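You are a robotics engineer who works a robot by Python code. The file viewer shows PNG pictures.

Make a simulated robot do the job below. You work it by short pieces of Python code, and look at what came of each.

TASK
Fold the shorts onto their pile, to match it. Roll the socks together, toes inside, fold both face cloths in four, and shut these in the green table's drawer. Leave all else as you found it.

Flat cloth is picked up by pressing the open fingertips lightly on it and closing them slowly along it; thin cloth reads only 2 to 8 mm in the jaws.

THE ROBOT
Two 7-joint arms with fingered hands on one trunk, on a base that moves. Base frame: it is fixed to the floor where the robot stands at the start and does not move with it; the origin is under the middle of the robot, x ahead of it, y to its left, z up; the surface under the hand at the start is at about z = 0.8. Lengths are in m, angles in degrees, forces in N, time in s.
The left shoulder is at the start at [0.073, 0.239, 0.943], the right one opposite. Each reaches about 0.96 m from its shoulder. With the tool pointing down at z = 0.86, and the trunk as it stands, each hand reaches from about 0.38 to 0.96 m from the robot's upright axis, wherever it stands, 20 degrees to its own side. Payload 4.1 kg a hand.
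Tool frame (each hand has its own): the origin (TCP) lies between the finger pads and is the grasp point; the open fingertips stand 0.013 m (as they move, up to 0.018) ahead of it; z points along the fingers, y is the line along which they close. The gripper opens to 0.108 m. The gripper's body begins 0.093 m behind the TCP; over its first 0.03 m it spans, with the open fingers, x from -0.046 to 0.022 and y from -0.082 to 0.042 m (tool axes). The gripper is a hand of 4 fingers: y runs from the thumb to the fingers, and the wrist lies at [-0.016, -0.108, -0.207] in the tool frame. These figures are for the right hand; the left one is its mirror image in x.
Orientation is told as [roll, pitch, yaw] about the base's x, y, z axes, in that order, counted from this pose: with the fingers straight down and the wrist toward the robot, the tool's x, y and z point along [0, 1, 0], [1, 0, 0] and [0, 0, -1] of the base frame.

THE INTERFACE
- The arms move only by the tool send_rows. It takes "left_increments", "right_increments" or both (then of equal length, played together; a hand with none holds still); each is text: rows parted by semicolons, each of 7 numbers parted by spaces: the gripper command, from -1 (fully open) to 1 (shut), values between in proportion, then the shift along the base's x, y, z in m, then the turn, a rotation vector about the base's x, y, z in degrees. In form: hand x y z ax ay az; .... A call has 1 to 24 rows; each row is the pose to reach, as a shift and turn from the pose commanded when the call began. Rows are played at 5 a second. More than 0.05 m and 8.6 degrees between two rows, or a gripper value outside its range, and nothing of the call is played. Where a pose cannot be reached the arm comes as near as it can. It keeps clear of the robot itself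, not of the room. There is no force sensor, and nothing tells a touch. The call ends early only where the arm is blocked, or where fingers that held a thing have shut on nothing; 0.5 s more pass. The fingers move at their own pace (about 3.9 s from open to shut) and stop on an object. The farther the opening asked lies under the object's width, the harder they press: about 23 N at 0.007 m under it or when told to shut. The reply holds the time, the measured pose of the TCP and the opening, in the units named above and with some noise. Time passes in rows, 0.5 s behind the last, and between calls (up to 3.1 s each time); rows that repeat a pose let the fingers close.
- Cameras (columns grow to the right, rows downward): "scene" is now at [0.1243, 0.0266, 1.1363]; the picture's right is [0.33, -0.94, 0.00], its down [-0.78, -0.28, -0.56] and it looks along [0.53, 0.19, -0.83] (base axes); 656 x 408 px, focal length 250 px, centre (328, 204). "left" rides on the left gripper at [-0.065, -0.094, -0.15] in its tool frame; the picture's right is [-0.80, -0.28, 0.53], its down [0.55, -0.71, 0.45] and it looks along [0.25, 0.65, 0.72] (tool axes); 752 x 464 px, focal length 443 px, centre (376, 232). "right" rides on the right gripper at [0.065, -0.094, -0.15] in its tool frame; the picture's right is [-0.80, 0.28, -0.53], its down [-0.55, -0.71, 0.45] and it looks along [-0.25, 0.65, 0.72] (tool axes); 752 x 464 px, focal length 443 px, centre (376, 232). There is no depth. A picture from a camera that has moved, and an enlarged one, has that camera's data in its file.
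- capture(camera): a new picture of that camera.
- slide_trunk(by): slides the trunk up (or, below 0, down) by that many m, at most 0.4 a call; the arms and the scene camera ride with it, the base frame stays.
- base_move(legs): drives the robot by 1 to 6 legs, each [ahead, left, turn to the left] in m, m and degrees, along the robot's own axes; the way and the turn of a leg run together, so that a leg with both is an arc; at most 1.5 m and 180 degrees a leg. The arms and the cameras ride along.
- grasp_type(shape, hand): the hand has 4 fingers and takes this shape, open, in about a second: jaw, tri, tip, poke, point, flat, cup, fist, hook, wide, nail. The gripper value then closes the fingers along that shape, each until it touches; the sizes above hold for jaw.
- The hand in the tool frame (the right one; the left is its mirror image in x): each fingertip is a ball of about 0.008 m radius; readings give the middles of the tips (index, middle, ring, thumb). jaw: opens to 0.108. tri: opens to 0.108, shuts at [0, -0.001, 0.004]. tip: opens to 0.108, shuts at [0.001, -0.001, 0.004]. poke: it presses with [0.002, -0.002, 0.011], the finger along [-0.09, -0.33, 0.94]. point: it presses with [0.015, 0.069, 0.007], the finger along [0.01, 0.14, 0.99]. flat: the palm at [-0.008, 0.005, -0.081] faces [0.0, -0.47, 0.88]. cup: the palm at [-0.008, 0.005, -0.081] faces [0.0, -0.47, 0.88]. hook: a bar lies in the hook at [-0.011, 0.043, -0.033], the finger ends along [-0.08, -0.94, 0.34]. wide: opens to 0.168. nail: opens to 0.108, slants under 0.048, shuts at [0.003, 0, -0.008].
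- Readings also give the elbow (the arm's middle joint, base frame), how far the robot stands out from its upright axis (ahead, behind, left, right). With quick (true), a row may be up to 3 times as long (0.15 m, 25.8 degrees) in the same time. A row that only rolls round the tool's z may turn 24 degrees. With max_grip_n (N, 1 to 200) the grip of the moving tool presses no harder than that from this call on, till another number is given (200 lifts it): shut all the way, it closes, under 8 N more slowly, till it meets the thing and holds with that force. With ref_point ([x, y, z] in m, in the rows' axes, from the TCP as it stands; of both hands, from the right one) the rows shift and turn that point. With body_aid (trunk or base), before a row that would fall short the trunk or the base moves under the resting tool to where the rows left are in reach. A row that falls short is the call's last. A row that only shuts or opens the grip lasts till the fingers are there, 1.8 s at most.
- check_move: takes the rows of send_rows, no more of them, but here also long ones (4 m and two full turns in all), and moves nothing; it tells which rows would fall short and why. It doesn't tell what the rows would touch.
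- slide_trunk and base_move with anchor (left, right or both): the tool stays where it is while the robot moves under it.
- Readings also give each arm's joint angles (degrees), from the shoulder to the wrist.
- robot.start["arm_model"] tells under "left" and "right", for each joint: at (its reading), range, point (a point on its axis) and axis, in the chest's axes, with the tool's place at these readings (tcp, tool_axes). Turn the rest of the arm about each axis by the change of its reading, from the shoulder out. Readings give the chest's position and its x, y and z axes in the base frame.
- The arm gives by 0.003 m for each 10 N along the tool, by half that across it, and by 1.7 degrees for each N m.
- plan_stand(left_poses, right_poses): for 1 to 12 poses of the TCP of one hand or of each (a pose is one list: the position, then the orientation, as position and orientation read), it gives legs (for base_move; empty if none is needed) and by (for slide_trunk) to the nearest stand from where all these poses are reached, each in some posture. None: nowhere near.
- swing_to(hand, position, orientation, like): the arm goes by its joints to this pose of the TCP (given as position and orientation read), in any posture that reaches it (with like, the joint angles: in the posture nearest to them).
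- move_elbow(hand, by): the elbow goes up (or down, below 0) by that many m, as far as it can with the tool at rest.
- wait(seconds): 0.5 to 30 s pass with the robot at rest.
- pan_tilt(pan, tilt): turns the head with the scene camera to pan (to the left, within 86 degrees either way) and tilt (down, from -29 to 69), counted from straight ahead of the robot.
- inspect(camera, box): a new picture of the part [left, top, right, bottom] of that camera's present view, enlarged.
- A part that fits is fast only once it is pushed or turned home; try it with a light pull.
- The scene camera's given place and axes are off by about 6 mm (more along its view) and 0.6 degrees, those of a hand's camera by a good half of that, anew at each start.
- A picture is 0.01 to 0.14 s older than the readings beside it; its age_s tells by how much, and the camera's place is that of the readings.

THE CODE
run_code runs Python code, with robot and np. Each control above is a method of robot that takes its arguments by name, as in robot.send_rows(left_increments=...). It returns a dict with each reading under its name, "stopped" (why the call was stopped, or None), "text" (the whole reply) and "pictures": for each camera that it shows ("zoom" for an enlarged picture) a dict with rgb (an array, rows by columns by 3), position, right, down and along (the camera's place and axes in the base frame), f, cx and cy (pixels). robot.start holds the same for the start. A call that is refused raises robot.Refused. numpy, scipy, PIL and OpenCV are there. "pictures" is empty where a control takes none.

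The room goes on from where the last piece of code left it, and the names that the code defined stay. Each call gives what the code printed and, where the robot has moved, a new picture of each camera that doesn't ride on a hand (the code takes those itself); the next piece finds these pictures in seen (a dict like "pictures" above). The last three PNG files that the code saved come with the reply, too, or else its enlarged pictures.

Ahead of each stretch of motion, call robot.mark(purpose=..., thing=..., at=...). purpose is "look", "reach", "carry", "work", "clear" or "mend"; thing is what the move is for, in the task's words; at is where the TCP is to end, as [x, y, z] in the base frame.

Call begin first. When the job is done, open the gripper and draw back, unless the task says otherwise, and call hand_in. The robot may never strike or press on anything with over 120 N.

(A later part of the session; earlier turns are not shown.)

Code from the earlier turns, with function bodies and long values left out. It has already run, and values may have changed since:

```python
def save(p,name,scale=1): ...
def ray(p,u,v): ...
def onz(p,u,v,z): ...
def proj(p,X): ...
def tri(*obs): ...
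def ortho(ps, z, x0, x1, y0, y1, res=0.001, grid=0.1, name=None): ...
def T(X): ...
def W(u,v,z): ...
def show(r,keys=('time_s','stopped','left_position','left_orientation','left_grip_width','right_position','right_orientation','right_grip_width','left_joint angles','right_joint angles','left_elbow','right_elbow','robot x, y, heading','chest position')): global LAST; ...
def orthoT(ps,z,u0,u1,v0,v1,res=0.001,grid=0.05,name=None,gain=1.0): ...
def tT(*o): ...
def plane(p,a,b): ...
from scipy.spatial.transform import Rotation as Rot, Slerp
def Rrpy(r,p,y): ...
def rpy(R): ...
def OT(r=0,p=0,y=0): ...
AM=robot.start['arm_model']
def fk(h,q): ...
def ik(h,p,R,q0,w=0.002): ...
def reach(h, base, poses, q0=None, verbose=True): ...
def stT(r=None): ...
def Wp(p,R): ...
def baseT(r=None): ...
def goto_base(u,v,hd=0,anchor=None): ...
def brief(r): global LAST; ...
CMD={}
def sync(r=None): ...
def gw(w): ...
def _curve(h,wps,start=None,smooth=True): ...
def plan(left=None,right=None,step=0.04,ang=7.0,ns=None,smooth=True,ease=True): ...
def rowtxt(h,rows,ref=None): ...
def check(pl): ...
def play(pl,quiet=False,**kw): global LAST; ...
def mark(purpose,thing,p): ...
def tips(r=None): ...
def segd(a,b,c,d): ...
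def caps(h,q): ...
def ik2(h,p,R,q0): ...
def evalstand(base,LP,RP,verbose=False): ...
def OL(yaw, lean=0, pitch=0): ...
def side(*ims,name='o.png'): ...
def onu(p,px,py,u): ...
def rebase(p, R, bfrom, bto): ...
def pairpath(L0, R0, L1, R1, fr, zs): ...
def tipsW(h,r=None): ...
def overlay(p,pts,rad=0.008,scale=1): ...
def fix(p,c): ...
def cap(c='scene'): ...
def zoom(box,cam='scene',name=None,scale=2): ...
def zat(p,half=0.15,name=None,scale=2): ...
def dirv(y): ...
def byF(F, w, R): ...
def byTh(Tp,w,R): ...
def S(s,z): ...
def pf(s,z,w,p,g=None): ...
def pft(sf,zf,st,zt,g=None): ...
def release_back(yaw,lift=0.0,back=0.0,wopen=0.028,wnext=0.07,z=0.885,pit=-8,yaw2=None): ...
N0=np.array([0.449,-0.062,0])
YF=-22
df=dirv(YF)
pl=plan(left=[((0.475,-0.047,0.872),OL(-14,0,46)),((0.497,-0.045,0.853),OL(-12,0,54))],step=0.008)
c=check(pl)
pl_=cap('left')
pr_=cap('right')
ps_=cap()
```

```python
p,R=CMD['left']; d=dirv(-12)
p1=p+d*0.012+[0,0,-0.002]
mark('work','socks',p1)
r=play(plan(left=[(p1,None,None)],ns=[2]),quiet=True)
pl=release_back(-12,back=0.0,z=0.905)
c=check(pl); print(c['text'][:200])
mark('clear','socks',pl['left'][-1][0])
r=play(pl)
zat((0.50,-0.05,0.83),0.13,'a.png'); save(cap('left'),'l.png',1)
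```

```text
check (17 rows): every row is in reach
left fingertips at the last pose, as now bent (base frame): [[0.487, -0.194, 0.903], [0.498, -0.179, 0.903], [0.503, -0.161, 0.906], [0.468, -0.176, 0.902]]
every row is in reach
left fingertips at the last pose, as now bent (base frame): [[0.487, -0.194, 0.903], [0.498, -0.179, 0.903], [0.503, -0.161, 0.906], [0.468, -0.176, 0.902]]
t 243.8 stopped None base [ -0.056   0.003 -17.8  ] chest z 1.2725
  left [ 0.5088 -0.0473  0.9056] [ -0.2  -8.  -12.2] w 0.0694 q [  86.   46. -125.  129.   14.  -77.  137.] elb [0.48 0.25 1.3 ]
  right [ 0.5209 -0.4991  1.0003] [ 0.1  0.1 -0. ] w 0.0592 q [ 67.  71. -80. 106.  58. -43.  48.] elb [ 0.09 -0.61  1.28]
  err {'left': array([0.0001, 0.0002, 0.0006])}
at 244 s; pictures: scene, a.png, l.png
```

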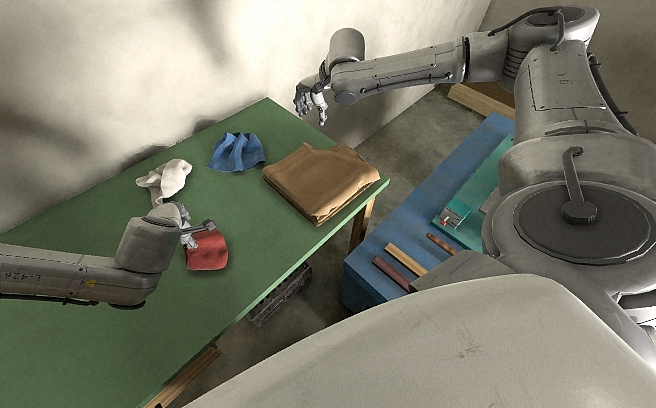

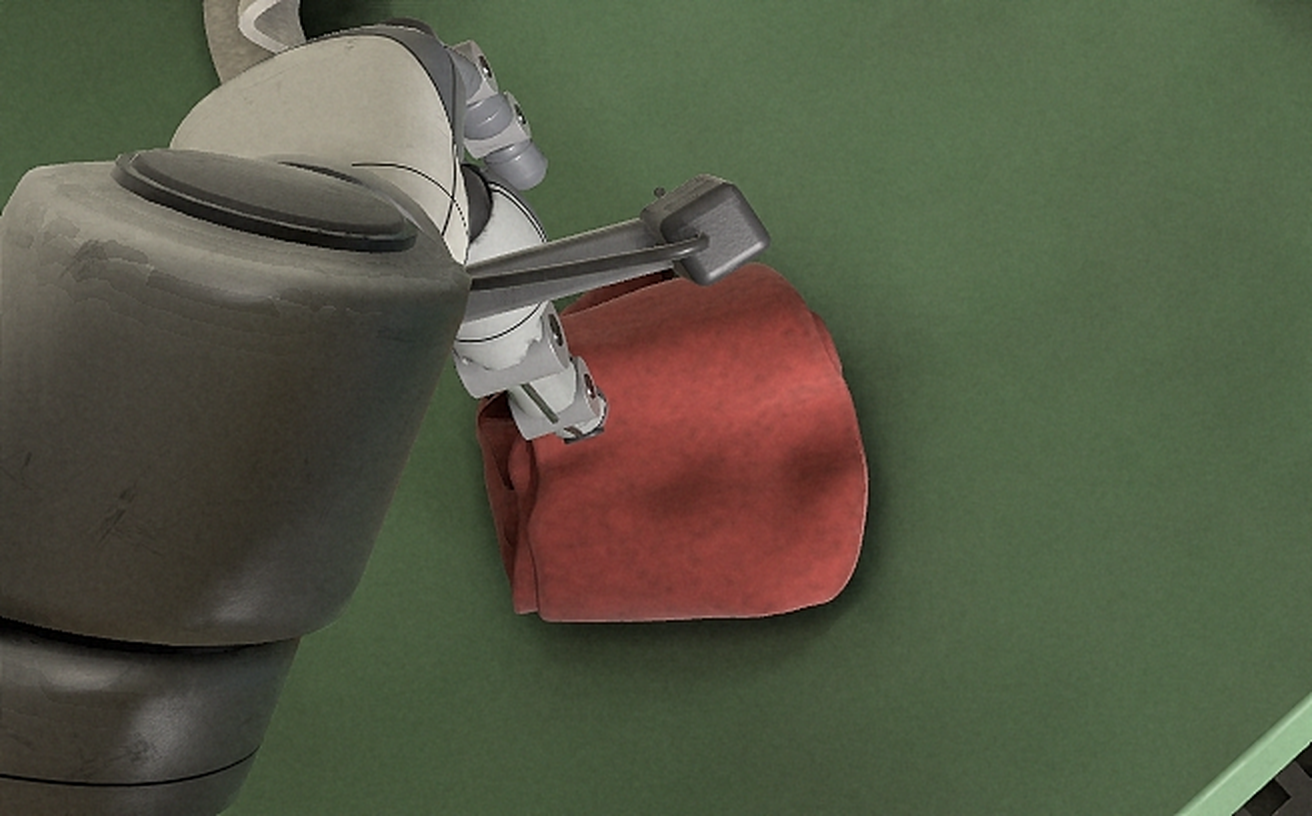

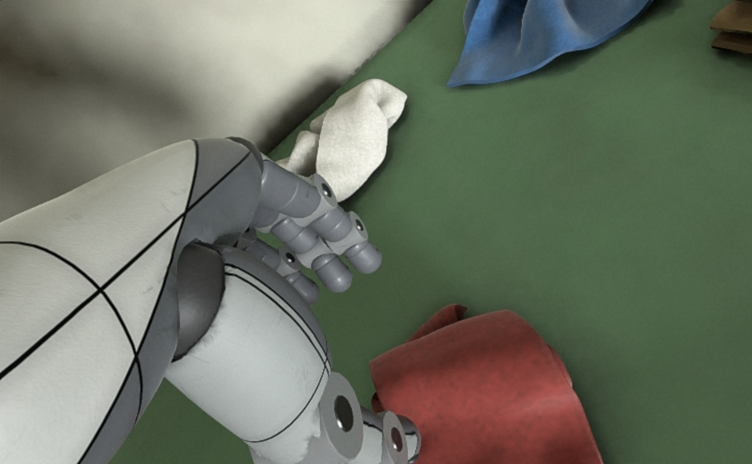

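```python
zw=zat((0.82,-0.09,0.82),0.13,'a.png'); zb=zat((0.78,-0.32,0.82),0.14,'b.png')
z=zoom([380,170,700,370],'left'); 
zl=zoom([230,40,470,230],'left','l.png',1.5)
P=cap(); print(T(P['position']))
```

```text
[ 0.0486 -0.0706  1.4669]
at 244 s; pictures: a.png, b.png, l.png
```

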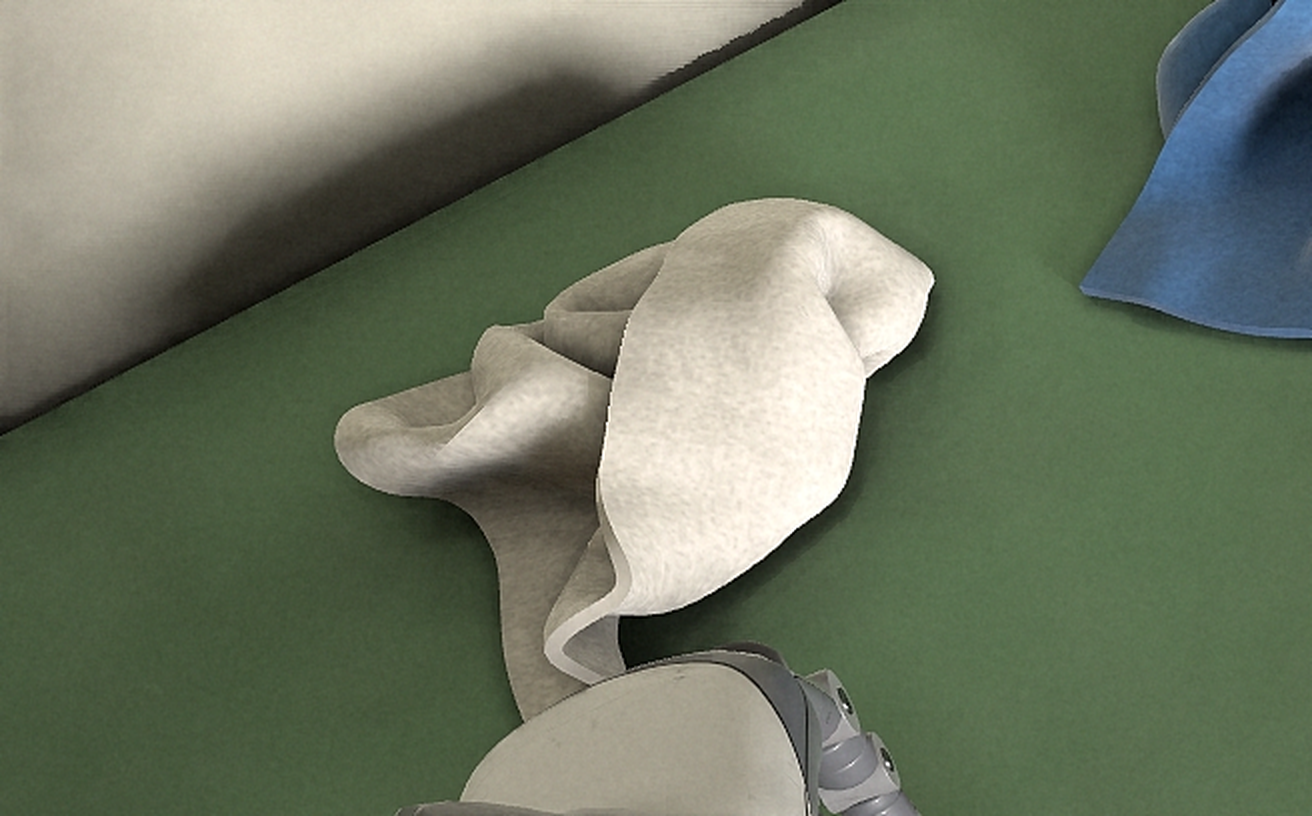

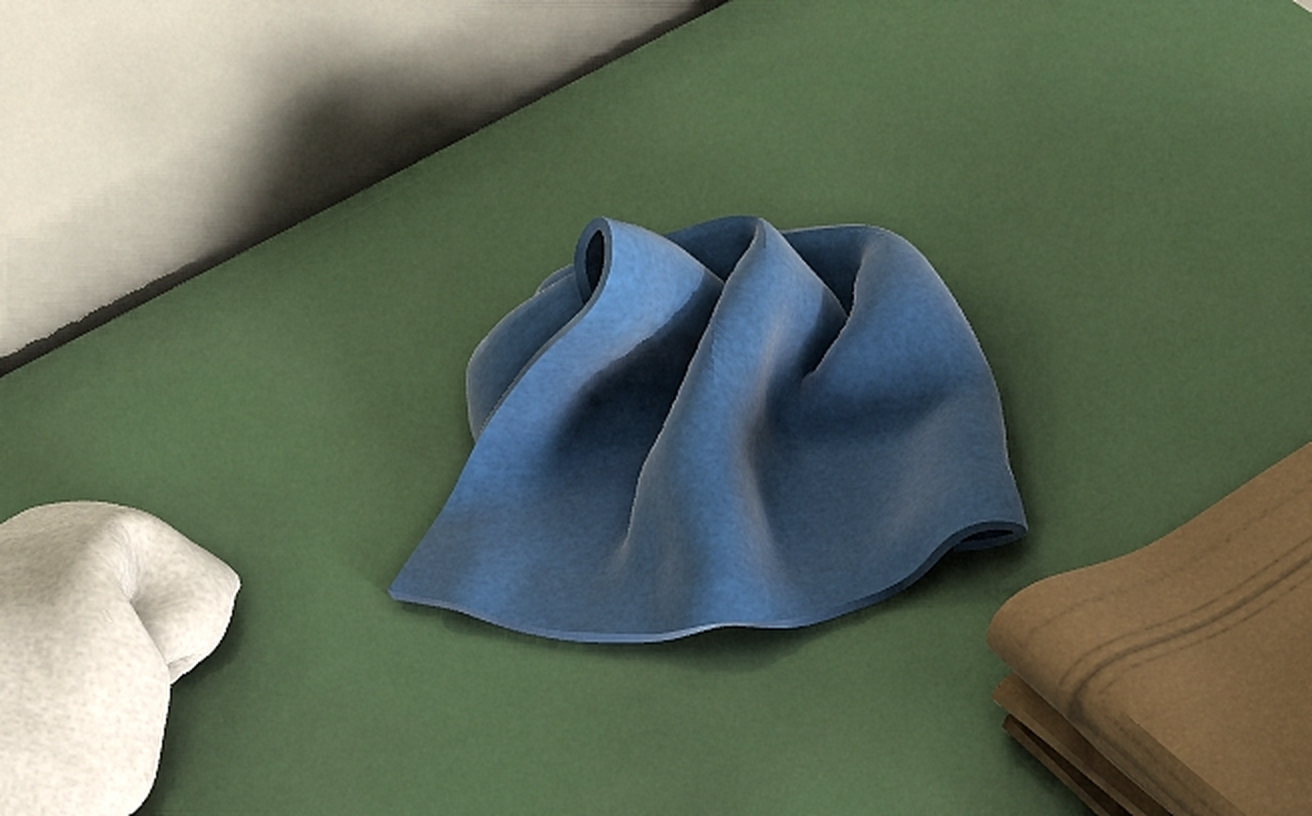

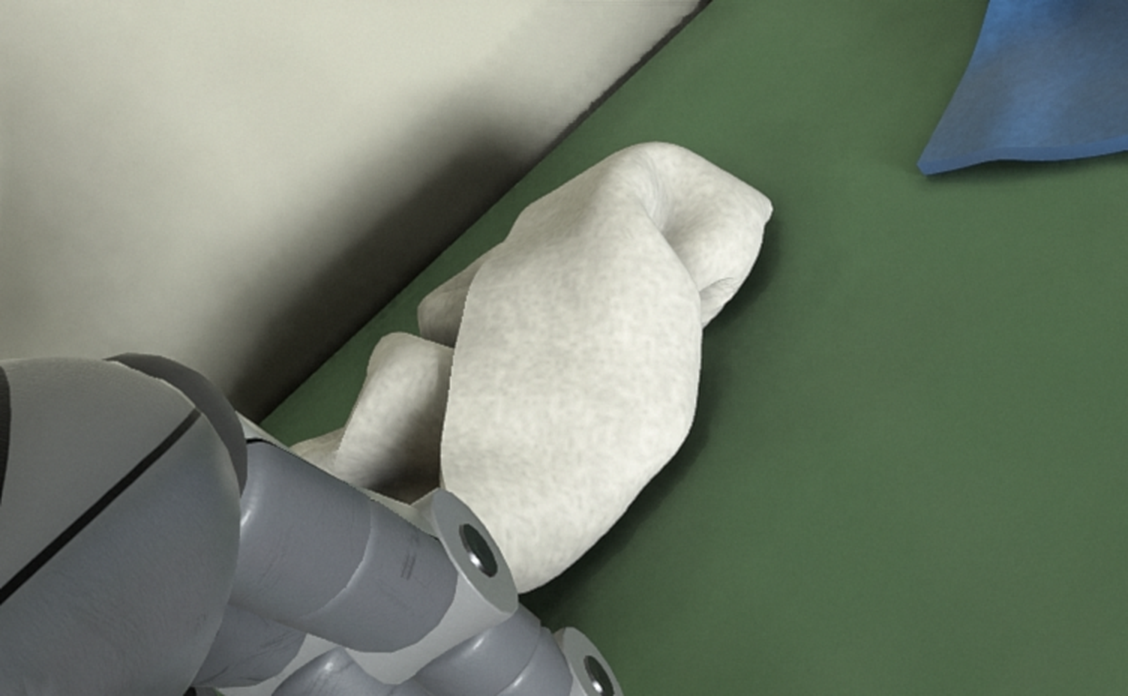

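```python
zr=zoom([60,0,380,200],'right','r.png',1.5)
zl2=zoom([420,0,700,130],'left','l.png',1.5)
im=orthoT(zb,0.803,0.62,0.95,-0.48,-0.15,res=0.0005,grid=0.05)
im2=orthoT(zr,0.803,0.62,0.95,-0.48,-0.15,res=0.0005,grid=0.05)
side(im,im2)
```

```text
at 244 s; pictures: r.png, l.png, o.png
```

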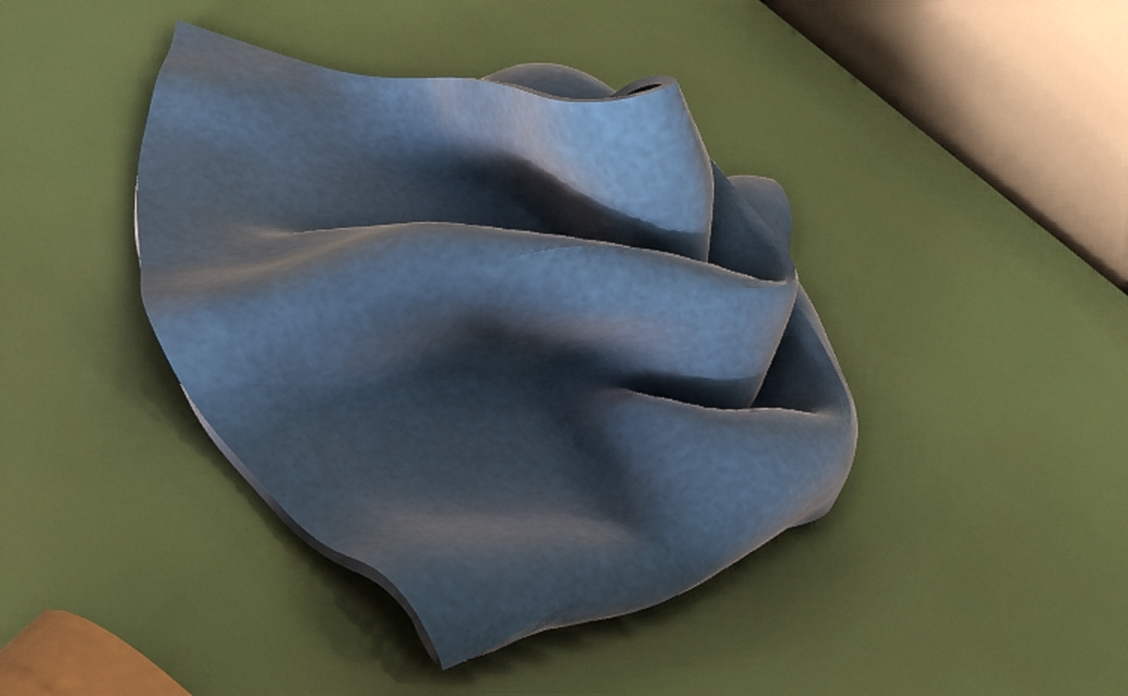

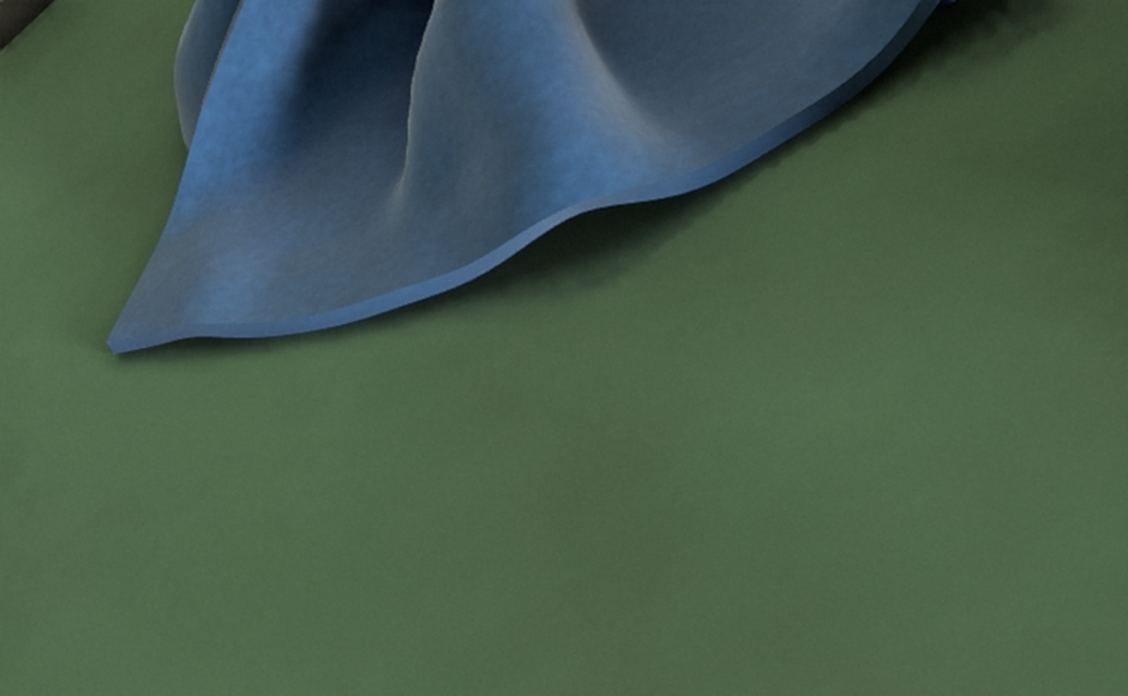

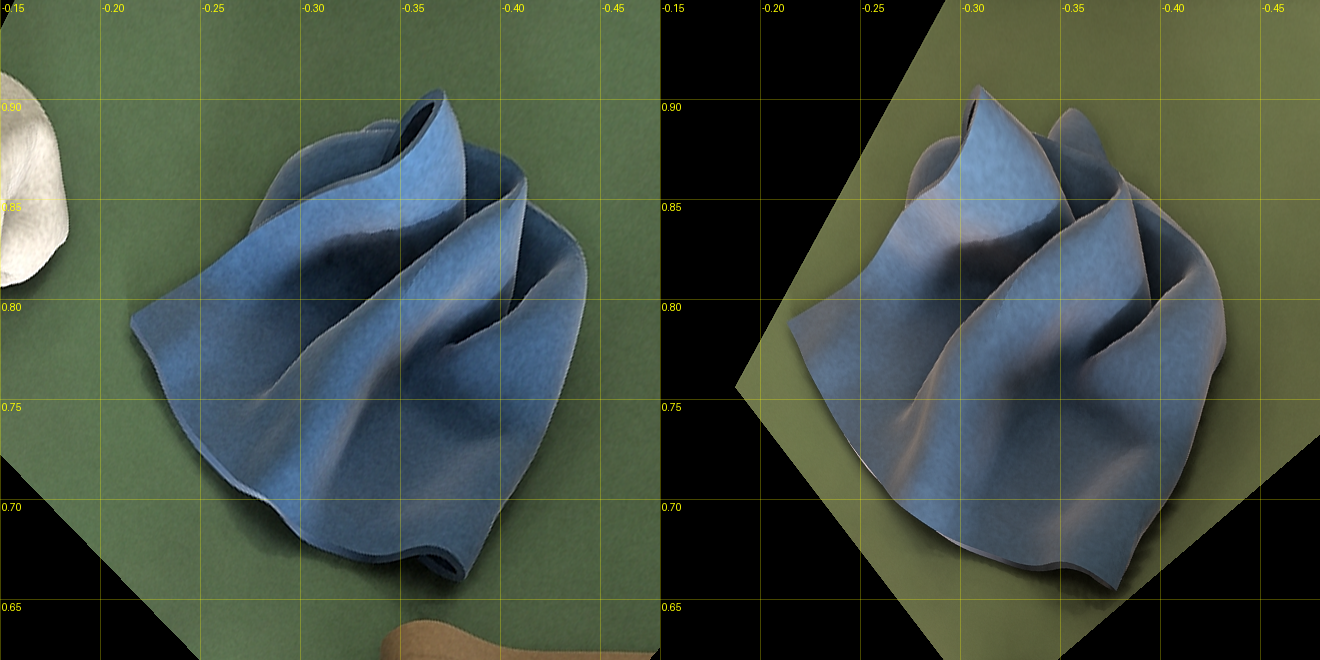

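```python
A=np.array([0.788,-0.215,0])
R=OL(-75,0,-3); pg=np.array([0.775,-0.23,0.812])
for base in [(-0.056,0.003,-17.8,1.2725),(-0.056,0.003,-17.8,1.15),(0.02,0.0,-17.8,1.2),(0.03,0.05,-17.8,1.2),(0.03,0.12,-17.8,1.16)]:
    print(base); reach('left',base,[(pg+[0,0,0.08],R),(pg,R),((0.65,0.1,1.25),OL(-20,0,-10))])
print(LAST['text'])
```

```text
(-0.056, 0.003, -17.8, 1.2725)
left [ 0.78 -0.23  0.89] [  0.  -3. -75.] err 0.014 4.0 [  78.   12. -144.   16.   26.   40.   99.] elbow [0.45 0.07 1.18]
left [ 0.78 -0.23  0.81] [  0.  -3. -75.] err 0.028 7.3 [  72.   10. -144.   18.   34.   31.   88.] elbow [0.43 0.07 1.14]
left [0.65 0.1  1.25] [  0. -10. -20.] err 0.021 16.9 [ 133.   83. -144.   96.  -41.   24.  169.] elbow [0.33 0.43 1.51]
(-0.056, 0.003, -17.8, 1.15)
left [ 0.78 -0.23  0.89] [  0.  -3. -75.] err 0.000 0.1 [ 81.  15. -52.  29.  90. -58. -37.] elbow [0.46 0.05 1.12]
left [ 0.78 -0.23  0.81] [  0.  -3. -75.] err 0.006 1.7 [ 77.  10. -51.  21.  91. -52. -45.] elbow [0.44 0.04 1.09]
left [0.65 0.1  1.25] [  0. -10. -20.] err 0.000 0.0 [ 71.  68. -24. 114.  68. -99.  49.] elbow [0.43 0.4  1.2 ]
(0.02, 0.0, -17.8, 1.2)
left [ 0.78 -0.23  0.89] [  0.  -3. -75.] err 0.000 0.0 [  95.   27. -132.   58.   13.   23.  103.] elbow [0.56 0.11 1.25]
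left [ 0.78 -0.23  0.81] [  0.  -3. -75.] err 0.000 0.0 [  85.   23. -131.   49.   14.   23.   98.] elbow [0.55 0.1  1.18]
left [0.65 0.1  1.25] [  0. -10. -20.] err 0.031 23.5 [ 146.   90. -144.  100.  -43.   38.  169.] elbow [0.36 0.46 1.44]
(0.03, 0.05, -17.8, 1.2)
left [ 0.78 -0.23  0.89] [  0.  -3. -75.] err 0.000 0.0 [ 76.  24. -72.  62.  85. -44.  -7.] elbow [0.56 0.16 1.14]
left [ 0.78 -0.23  0.81] [  0.  -3. -75.] err 0.000 0.0 [ 71.  18. -72.  53.  86. -39. -15.] elbow [0.54 0.14 1.1 ]
left [0.65 0.1  1.25] [  0. -10. -20.] err 0.000 0.0 [ 85.  81. -51. 134.  74. -85.  72.] elbow [0.47 0.48 1.32]
(0.03, 0.12, -17.8, 1.16)
left [ 0.78 -0.23  0.89] [  0.  -3. -75.] err 0.000 0.0 [ 81.  11. -65.  43.  86. -50. -14.] elbow [0.53 0.14 1.12]
left [ 0.78 -0.23  0.81] [  0.  -3. -75.] err 0.000 0.0 [ 79.   0. -61.  23.  90. -46. -31.] elbow [0.49 0.09 1.09]
left [0.65 0.1  1.25] [  0. -10. -20.] err 0.000 0.0 [  84.   61.  -39.  126.   70. -104.   72.] elbow [0.54 0.45 1.25]
time_s: 243.8
left_position: [0.4783, -0.1799, 0.9056]
left_orientation: [-0.2, -8.0, -27.5]
left_grip_width: 0.0694
left_shape: jaw
left_fingertips: [[-0.0094, 0.0418, 0.0039], [0.0095, 0.0435, 0.0049], [0.027, 0.0428, -0.0001], [0.0052, -0.0414, 0.0034]]
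left_joint angles: [85.6, 46.4, -125.0, 128.9, 14.2, -76.8, 136.9]
left_elbow: [0.533, 0.115, 1.298]
right_position: [0.3707, -0.6189, 1.0003]
right_orientation: [0.1, 0.1, -15.3]
right_grip_width: 0.0592
right_shape: jaw
right_fingertips: [[0.0089, 0.0377, 0.005], [-0.0092, 0.0379, 0.0045], [-0.028, 0.0378, 0.0001], [-0.0039, -0.0383, 0.0025]]
right_joint angles: [67.3, 70.7, -79.8, 106.4, 57.9, -43.4, 47.8]
right_elbow: [-0.077, -0.612, 1.283]
left joints allow a turn about the tool's z of: [360.0, -60.0]
trunk travel left (down, up): [-0.777, 0.163]
robot x, y, heading: [-0.0529, 0.0176, -33.1]
stands out: [0.78, 0.29, 0.48, 0.62]
chest position: [-0.0491, 0.0134, 1.2725]
chest axes: [[0.8361, -0.5486, -0.0042], [0.5486, 0.8361, 0.0004], [0.0033, -0.0027, 1.0]]
head pan, tilt: [-27.9, 54.9]
at 244 s; pictures: none, as the robot has not moved
```

```python
for base in [(0.04,0.04,-17.8,1.2725),(0.04,0.08,-17.8,1.2725),(0.04,0.08,-10,1.2725),(0.04,0.08,0,1.2725)]:
    print(base); q=reach('left',base,[(pg+[0,0,0.08],R),(pg,R),((0.70,-0.1,1.05),OL(-55,0,-10)),((0.65,0.1,1.25),OL(-30,0,-30))])
```

```text
(0.04, 0.04, -17.8, 1.2725)
left [ 0.78 -0.23  0.89] [  0.  -3. -75.] err 0.000 0.0 [  88.   19. -133.   49.   16.   21.  101.] elbow [0.56 0.11 1.26]
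left [ 0.78 -0.23  0.81] [  0.  -3. -75.] err 0.000 0.0 [  77.   11. -135.   32.   20.   26.   96.] elbow [0.54 0.09 1.17]
left [ 0.7  -0.1   1.05] [  0. -10. -55.] err 0.000 0.0 [ 106.   52. -129.  109.    9.  -18.  112.] elbow [0.56 0.29 1.43]
left [0.65 0.1  1.25] [ -0. -30. -30.] err 0.012 2.4 [ 134.   94. -144.  141.    9.  -38.  108.] elbow [0.38 0.52 1.47]
(0.04, 0.08, -17.8, 1.2725)
left [ 0.78 -0.23  0.89] [  0.  -3. -75.] err 0.000 0.0 [ 72.  14. -72.  49.  84. -40. -14.] elbow [0.54 0.14 1.17]
left [ 0.78 -0.23  0.81] [  0.  -3. -75.] err 0.002 0.6 [ 70.  -0. -62.  21.  91. -39. -38.] elbow [0.49 0.07 1.14]
left [ 0.7  -0.1   1.05] [  0. -10. -55.] err 0.000 0.0 [ 47.  26. -36. 109.  37. -78.  25.] elbow [0.51 0.3  1.06]
left [0.65 0.1  1.25] [ -0. -30. -30.] err 0.015 1.4 [  44.   22.   -3.  141.   23. -112.   26.] elbow [0.5  0.29 1.05]
(0.04, 0.08, -10, 1.2725)
left [ 0.78 -0.23  0.89] [  0.  -3. -75.] err 0.009 2.6 [  82.   -4. -144.   15.   19.   36.  110.] elbow [0.49 0.11 1.18]
left [ 0.78 -0.23  0.81] [  0.  -3. -75.] err 0.024 6.0 [  75.   -5. -144.   17.   27.   27.   98.] elbow [0.48 0.12 1.13]
left [ 0.7  -0.1   1.05] [  0. -10. -55.] err 0.000 0.0 [ 108.   36. -127.   98.   13.  -13.  115.] elbow [0.54 0.29 1.43]
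left [0.65 0.1  1.25] [ -0. -30. -30.] err 0.000 0.0 [ 127.   74. -131.  138.   10.  -44.  119.] elbow [0.4  0.51 1.51]
(0.04, 0.08, 0, 1.2725)
left [ 0.78 -0.23  0.89] [  0.  -3. -75.] err 0.029 7.3 [ 80. -16. -67.  21.  90. -37. -33.] elbow [0.44 0.1  1.19]
left [ 0.78 -0.23  0.81] [  0.  -3. -75.] err 0.047 10.1 [ 74. -17. -74.  21.  90. -28. -33.] elbow [0.43 0.11 1.15]
left [ 0.7  -0.1   1.05] [  0. -10. -55.] err 0.000 0.0 [ 64.  15. -55.  92.  45. -64.  26.] elbow [0.48 0.32 1.13]
left [0.65 0.1  1.25] [ -0. -30. -30.] err 0.000 0.0 [ 56.  32. -34. 133.  29. -88.  48.] elbow [0.46 0.45 1.13]
at 244 s; pictures: none, as the robot has not moved
```

```python
YA=-68; dA=dirv(YA); RA=OL(YA,0,-2)
E=np.array([0.771,-0.223,0])      # point of the near edge
Fp=E+dA*0.036                     # where the fingers pin
wA=0.044
pA=byF(Fp+[0,0,0.8105],wA,RA); print(pA)
mark('reach','blue face cloth',pA)
r=goto_base(0.04,0.03,-17.8); brief(r); sync()
pl=plan(left=[((0.68,-0.13,0.925),OL(-40,0,-6),gw(0.055)),(pA+[0,0,0.035],RA,gw(wA))])
c=check(pl); print(c['text'][:200])
if 'every row' in c['text']:
    r=play(pl)
    save(cap('left'),'l.png',1); zat((0.78,-0.24,0.82),0.10,'a.png',1.5); tips()
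```

```text
[ 0.7732 -0.2285  0.8135]
t 245.6 stopped None base [  0.043   0.033 -18.1  ] chest z 1.2724
  left [ 0.6037 -0.0175  0.9055] [  0.   -7.9 -12. ] w 0.0701 q [  86.   46. -125.  129.   14.  -77.  137.] elb [0.58 0.28 1.3 ]
  right [ 0.6164 -0.4694  1.0002] [ 0.1 -0.1  0.1] w 0.0592 q [ 67.  71. -80. 107.  57. -43.  48.] elb [ 0.18 -0.58  1.28]
check (9 rows): every row is in reach
left fingertips at the last pose, as now bent (base frame): [[0.682, -0.469, 0.846], [0.701, -0.467, 0.846], [0.718, -0.465, 0.85], [0.686, -0.382, 0.844]]
every row is in reach
left fingertips at the last pose, as now bent (base frame): [[0.682, -0.469, 0.846], [0.701, -0.467, 0.846], [0.718, -0.465, 0.85], [0.686, -0.382, 0.844]]
t 248.0 stopped None base [  0.043   0.033 -18.1  ] chest z 1.2717
  left [ 0.7737 -0.2288  0.8484] [ -0.2  -1.8 -68.1] w 0.0446 q [  87.   18. -136.   54.   28.   12.   95.] elb [0.56 0.1  1.25]
  right [ 0.6164 -0.4692  1.0002] [ 0.1 -0.1  0.1] w 0.0592 q [ 67.  71. -80. 107.  57. -44.  48.] elb [ 0.18 -0.58  1.28]
  err {'left': array([ 0.0005, -0.0003, -0.0001])}
left tool [[-0.0094, 0.0289, 0.0042], [0.0099, 0.0294, 0.0041], [0.0274, 0.0301, 0.0007], [0.0021, -0.0301, 0.0031]] 
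   z [0.8371 0.8372 0.8406 0.8363]
right tool [[0.0089, 0.0377, 0.005], [-0.0092, 0.0379, 0.0045], [-0.028, 0.0378, 0.0001], [-0.0039, -0.0383, 0.0025]] 
   z [0.9873 0.9878 0.9921 0.9896]
at 248 s; pictures: scene, l.png, a.png
```

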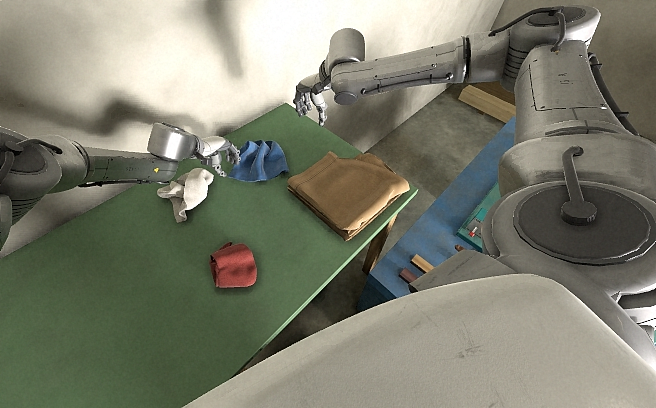

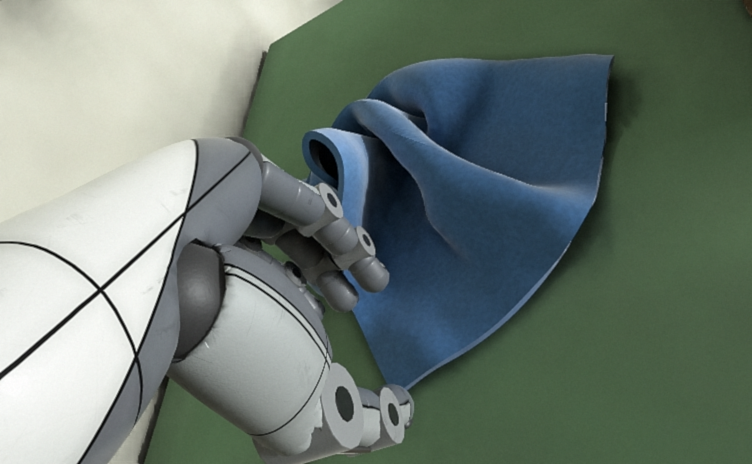

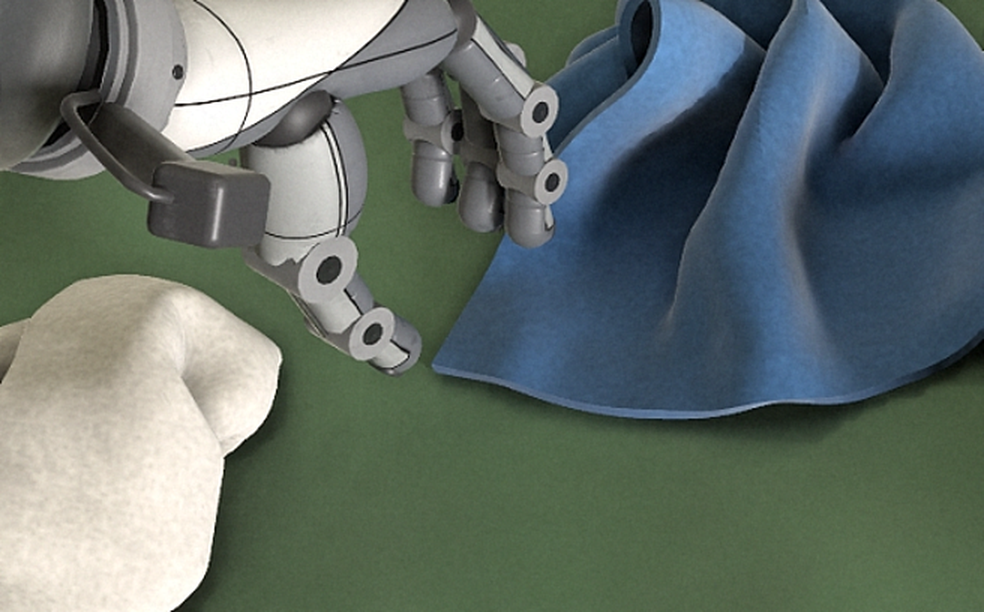

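```python
zs=zat((0.49,-0.06,0.82),0.075,'b.png',1.5)
mark('reach','blue face cloth',pA)
zF=0.8095
w=[(byF(Fp+[0,0,zF],wA,RA),RA,gw(wA))]
w+=[(byF(Fp+[0,0,zF],0.008,RA),RA,gw(0.006)),(byF(Fp+[0,0,zF],0.008,RA),RA,1.0)]
pl=plan(left=w,ns=[3,7,2],smooth=False)
r=play(pl,max_grip_n=200)
tips()
save(cap('left'),'l.png',1); zat((0.78,-0.24,0.82),0.07,'a.png',1.5)
```

```text
t 251.2 stopped None base [  0.043   0.033 -18.1  ] chest z 1.2724
  left [ 0.7812 -0.2478  0.8141] [ -0.1  -2.1 -68. ] w 0.005 q [  80.   10. -138.   35.   22.   20.  103.] elb [0.54 0.08 1.18]
  right [ 0.6164 -0.4699  0.9998] [ 0.1 -0.1  0.1] w 0.0592 q [ 67.  71. -80. 107.  57. -43.  48.] elb [ 0.18 -0.58  1.28]
  err {'left': array([ 0.0012, -0.0026,  0.001 ])}
left tool [[-0.0087, 0.0084, 0.0044], [0.0107, 0.0085, 0.0035], [0.0269, 0.0034, 0.001], [-0.0006, -0.0074, 0.0019]] 
   z [0.802  0.8029 0.8052 0.8039]
right tool [[0.0089, 0.0377, 0.005], [-0.0092, 0.0379, 0.0045], [-0.028, 0.0378, 0.0001], [-0.0039, -0.0383, 0.0025]] 
   z [0.9869 0.9874 0.9917 0.9892]
at 251 s; pictures: scene, b.png, l.png, a.png
```

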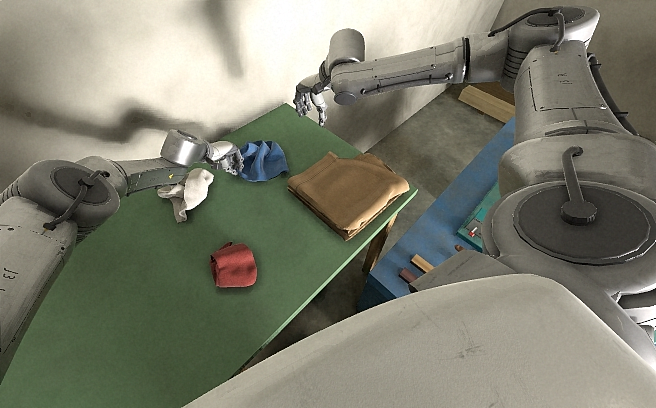

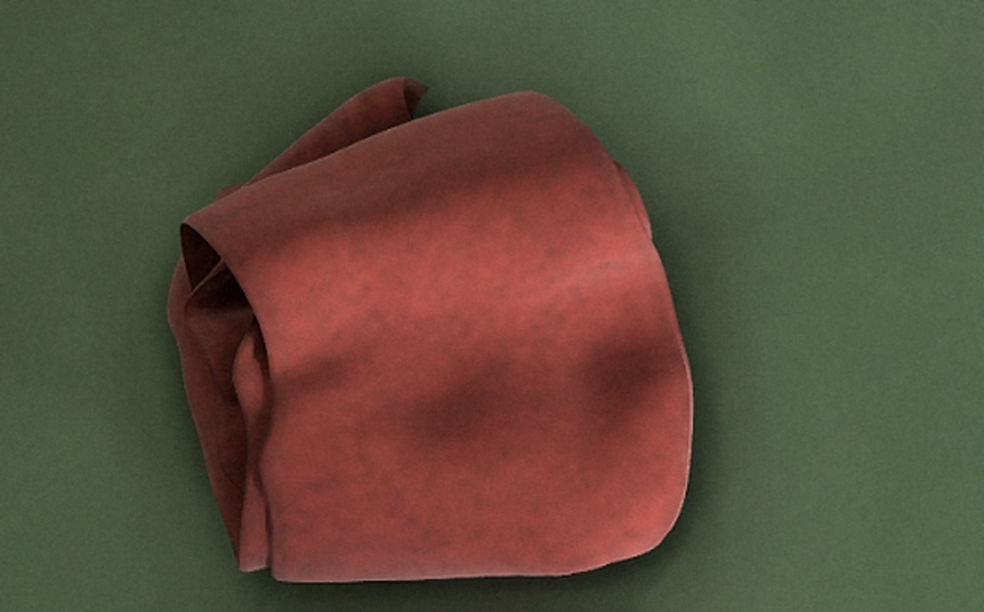

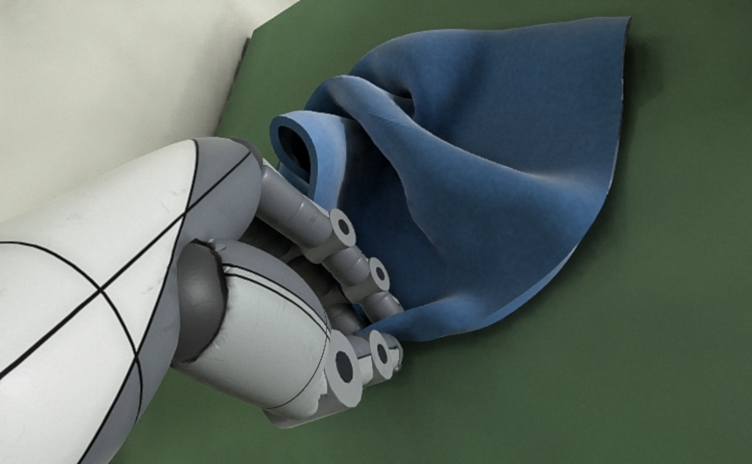

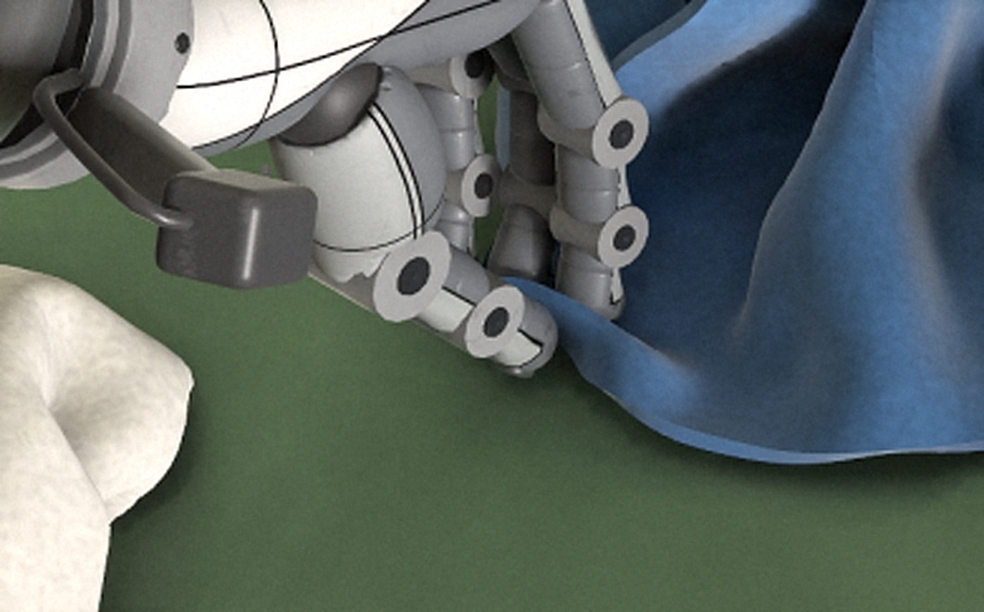

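```python
pH=np.array([0.66,-0.12,1.27])
pl=plan(left=[((0.781,-0.255,0.87),OL(-66,0,-4),1.0),((0.76,-0.25,1.06),OL(-55,0,-15),1.0),(pH,OL(-35,0,-30),1.0)],step=[0.025,0.04,0.04])
c=check(pl); print(c['text'][:400])
if 'every row' in c['text']:
    mark('work','blue face cloth',pH)
    r=play(pl)
    save(cap('right'),'r.png',1)
```

```text
check (14 rows): every row is in reach
left fingertips at the last pose, as now bent (base frame): [[0.604, -0.303, 1.271], [0.619, -0.292, 1.272], [0.628, -0.277, 1.271], [0.601, -0.287, 1.264]]
every row is in reach
left fingertips at the last pose, as now bent (base frame): [[0.604, -0.303, 1.271], [0.619, -0.292, 1.272], [0.628, -0.277, 1.271], [0.601, -0.287, 1.264]]
t 255.3 stopped None base [  0.043   0.033 -18.1  ] chest z 1.2721
  left [ 0.6599 -0.1209  1.2705] [  0.  -30.1 -35.1] w 0.0 q [ 128.   60. -124.  131.   22.  -50.  121.] elb [0.48 0.32 1.54]
  right [ 0.617  -0.4698  0.9993] [0.1 0.  0.1] w 0.0592 q [ 67.  71. -80. 106.  58. -43.  48.] elb [ 0.18 -0.58  1.28]
  err {'left': array([-0.0001, -0.0009,  0.0005])}
at 255 s; pictures: scene, r.png
```

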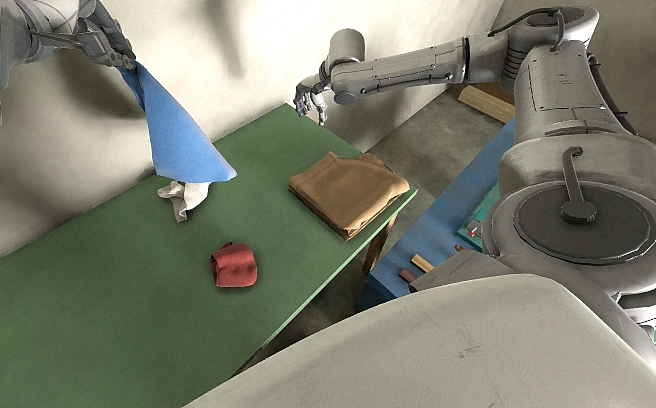

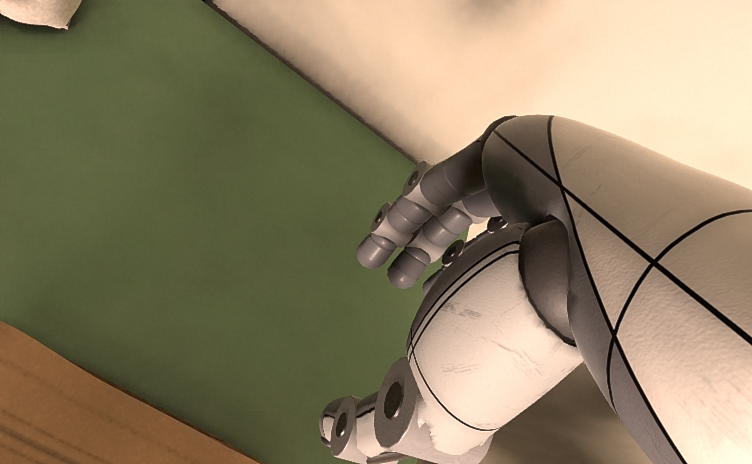

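```python
zh=zoom([40,20,340,220],'scene','a.png',2); lh=cap('left'); save(lh,'l.png',1.5); tips()
```

```text
left tool [[-0.0042, 0.0099, 0.0052], [0.0107, 0.0048, 0.0045], [0.0273, 0.0, 0.0002], [-0.0024, -0.0059, 0.0023]] 
   z [1.263  1.261  1.2623 1.2576]
right tool [[0.0089, 0.0377, 0.005], [-0.0092, 0.0379, 0.0045], [-0.028, 0.0378, 0.0001], [-0.0039, -0.0383, 0.0025]] 
   z [0.9863 0.9868 0.9912 0.9888]
at 259 s; pictures: a.png, l.png
```

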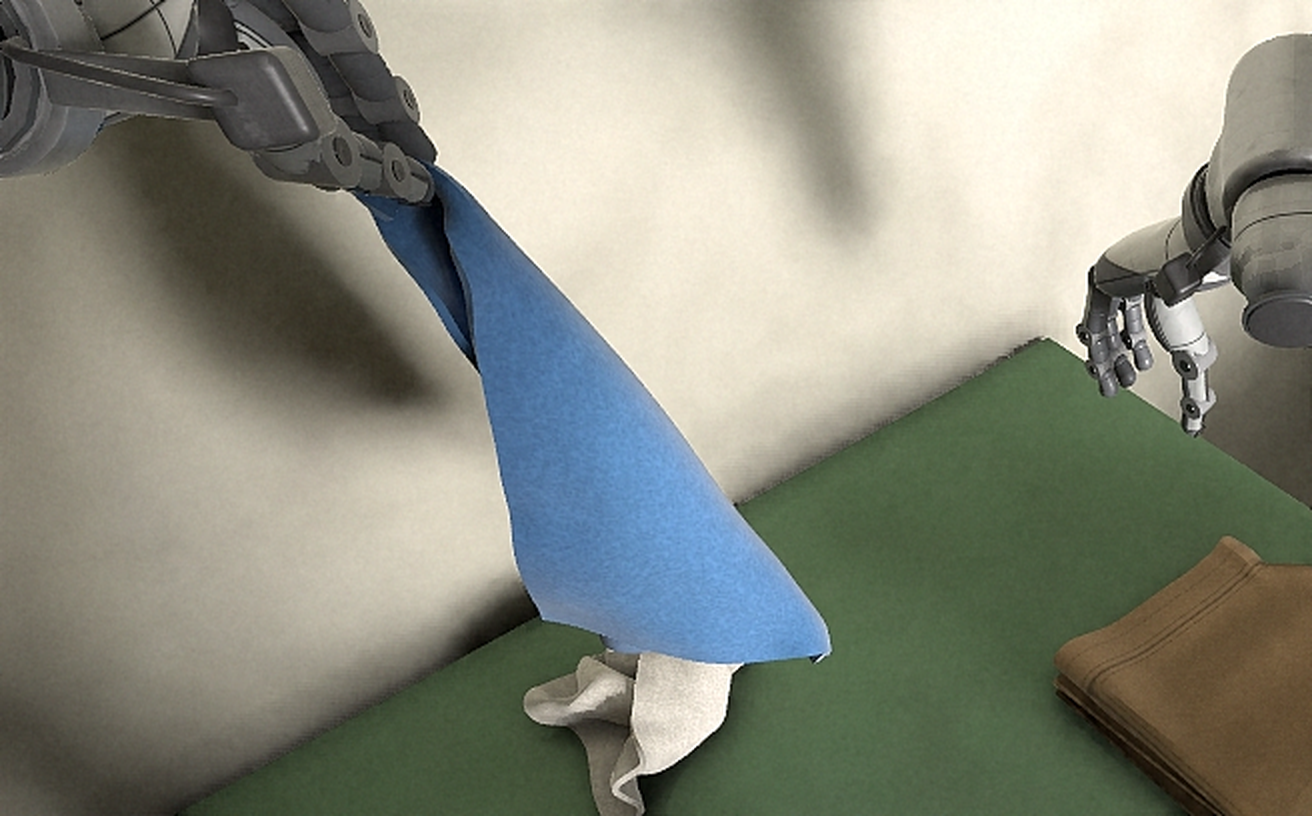

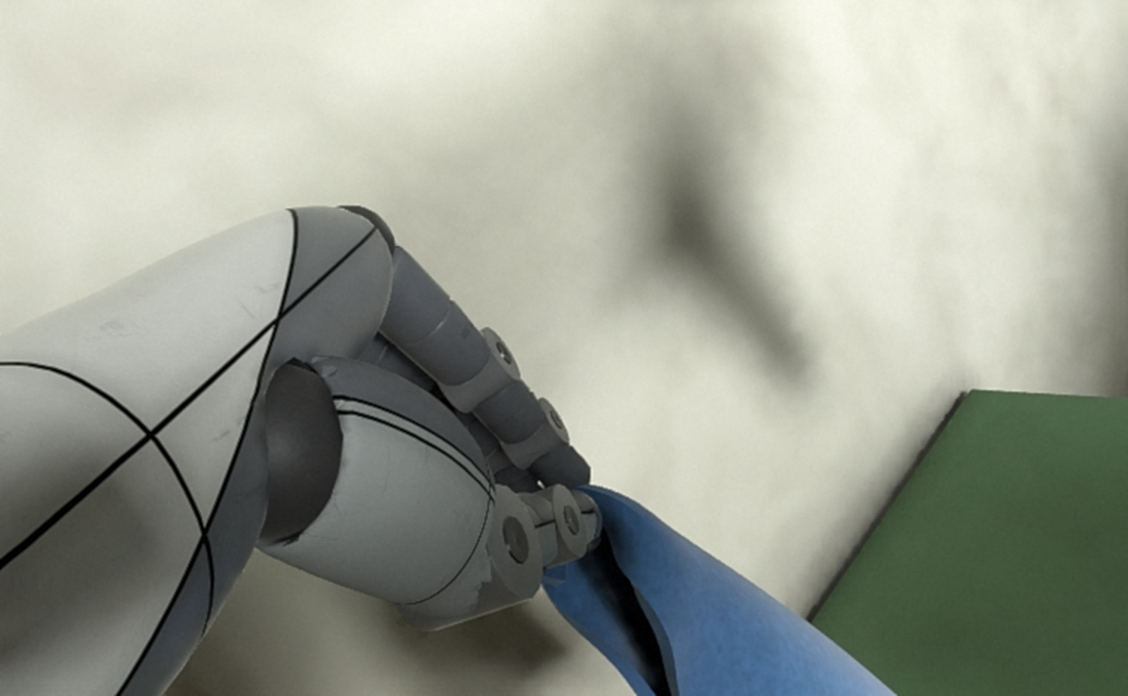

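```python
Ah=stT()['left'][0]
def rayT(p,px,py):
    d=p['along']+p['right']*(px-p['cx'])/p['f']+p['down']*(py-p['cy'])/p['f']; return T(p['position']),T(d/np.linalg.norm(d))
for nm,(px,py) in {'B':(541,617),'fold':(828,650),'low':(607,648)}.items():
    o,d=rayT(zh,px/2,py/2)
    print(nm,[(np.round(o+d*t,3).tolist(),round(float(np.linalg.norm(o+d*t-Ah)),3)) for t in (0.6,0.64,0.68,0.72,0.8)])
def OA(head,dip,roll=0):
    # fingers point along heading, dipped below level; y (thumb->fingers) to the right of that; roll about z
    z=np.array([np.cos(np.radians(head))*np.cos(np.radians(dip)),np.sin(np.radians(head))*np.cos(np.radians(dip)),-np.sin(np.radians(dip))])
    y=np.array([np.sin(np.radians(head)),-np.cos(np.radians(head)),0]); x=np.cross(y,z)
    return np.c_[x,y,z]@Rot.from_euler('z',roll,degrees=True).as_matrix()
base=(-0.06,0.45,0,1.2725)
for yl in (40,60,80):
    reach('left',base,[((0.66,0.47,1.28),OL(0,0,-25)),((0.64,0.47,1.28),OL(yl,0,-20))])
for hd in (0,20,40):
  for dip in (10,40):
    print(hd,dip); reach('right',base,[((0.56,0.2,1.04),OL(-20,0,-20)),((0.54,0.35,1.04),OL(-45,20,-20)),((0.56,0.44,1.04),OA(hd,dip))],verbose=False); q=reach('right',base,[((0.56,0.44,1.04),OA(hd,dip))])
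print(AM['right']['range'])
```

```text
B [([0.614, -0.056, 1.094], 0.194), ([0.645, -0.057, 1.069], 0.212), ([0.677, -0.058, 1.044], 0.235), ([0.708, -0.058, 1.02], 0.263), ([0.771, -0.06, 0.97], 0.326)]
fold [([0.548, -0.156, 1.038], 0.26), ([0.575, -0.164, 1.01], 0.277), ([0.602, -0.171, 0.981], 0.299), ([0.629, -0.179, 0.953], 0.325), ([0.683, -0.194, 0.896], 0.383)]
low [([0.596, -0.07, 1.073], 0.213), ([0.626, -0.072, 1.047], 0.231), ([0.656, -0.074, 1.021], 0.254), ([0.687, -0.076, 0.995], 0.281), ([0.747, -0.079, 0.942], 0.342)]
left [0.66 0.47 1.28] [  0. -25.   0.] err 0.000 0.0 [ 130.   44. -122.  112.   48.  -55.  118.] elbow [0.31 0.76 1.56]
left [0.64 0.47 1.28] [  0. -20.  40.] err 0.000 0.0 [ 133.   27. -116.   97.   85.  -84.  127.] elbow [0.32 0.64 1.56]
left [0.66 0.47 1.28] [  0. -25.   0.] err 0.000 0.0 [ 130.   44. -122.  112.   48.  -55.  118.] elbow [0.31 0.76 1.56]
left [0.64 0.47 1.28] [  0. -20.  60.] err 0.000 0.0 [ 129.   19. -114.   81.   95. -100.  131.] elbow [0.34 0.59 1.52]
left [0.66 0.47 1.28] [  0. -25.   0.] err 0.000 0.0 [ 130.   44. -122.  112.   48.  -55.  118.] elbow [0.31 0.76 1.56]
left [0.64 0.47 1.28] [  0. -20.  80.] err 0.000 0.0 [ 126.    8. -117.   58.  106. -112.  132.] elbow [0.34 0.53 1.48]
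0 10
right [0.56 0.44 1.04] [ 80.   0. -90.] err 0.000 0.0 [  34.    2.  -61.   89.  -54. -112.  166.] elbow [0.24 0.25 0.96]
0 40
right [0.56 0.44 1.04] [ 50.   0. -90.] err 0.000 0.0 [  31.  -15.  -38.   90.  -56. -112.  130.] elbow [0.21 0.35 0.97]
20 10
right [0.56 0.44 1.04] [ 80.   0. -70.] err 0.000 0.0 [  36.   17.  -70.  104.  -44. -101.  168.] elbow [0.26 0.15 0.98]
20 40
right [0.56 0.44 1.04] [ 50.   0. -70.] err 0.000 0.0 [  35.    3.  -51.  107.  -32. -112.  130.] elbow [0.25 0.24 0.97]
40 10
right [0.56 0.44 1.04] [ 80.  -0. -50.] err 0.000 0.0 [ 22.  20. -55. 112. -44. -69. 154.] elbow [0.18 0.12 0.94]
40 40
right [0.56 0.44 1.04] [ 50.   0. -50.] err 0.000 0.0 [  41.   23.  -61.  120.  -11. -102.  137.] elbow [0.29 0.12 1.01]
[[-66.0, 170.0], [-23.0, 147.0], [-147.0, 147.0], [2.0, 144.0], [-164.0, 164.0], [-115.0, 115.0], [-172.0, 172.0]]
at 259 s; pictures: none, as the robot has not moved
```

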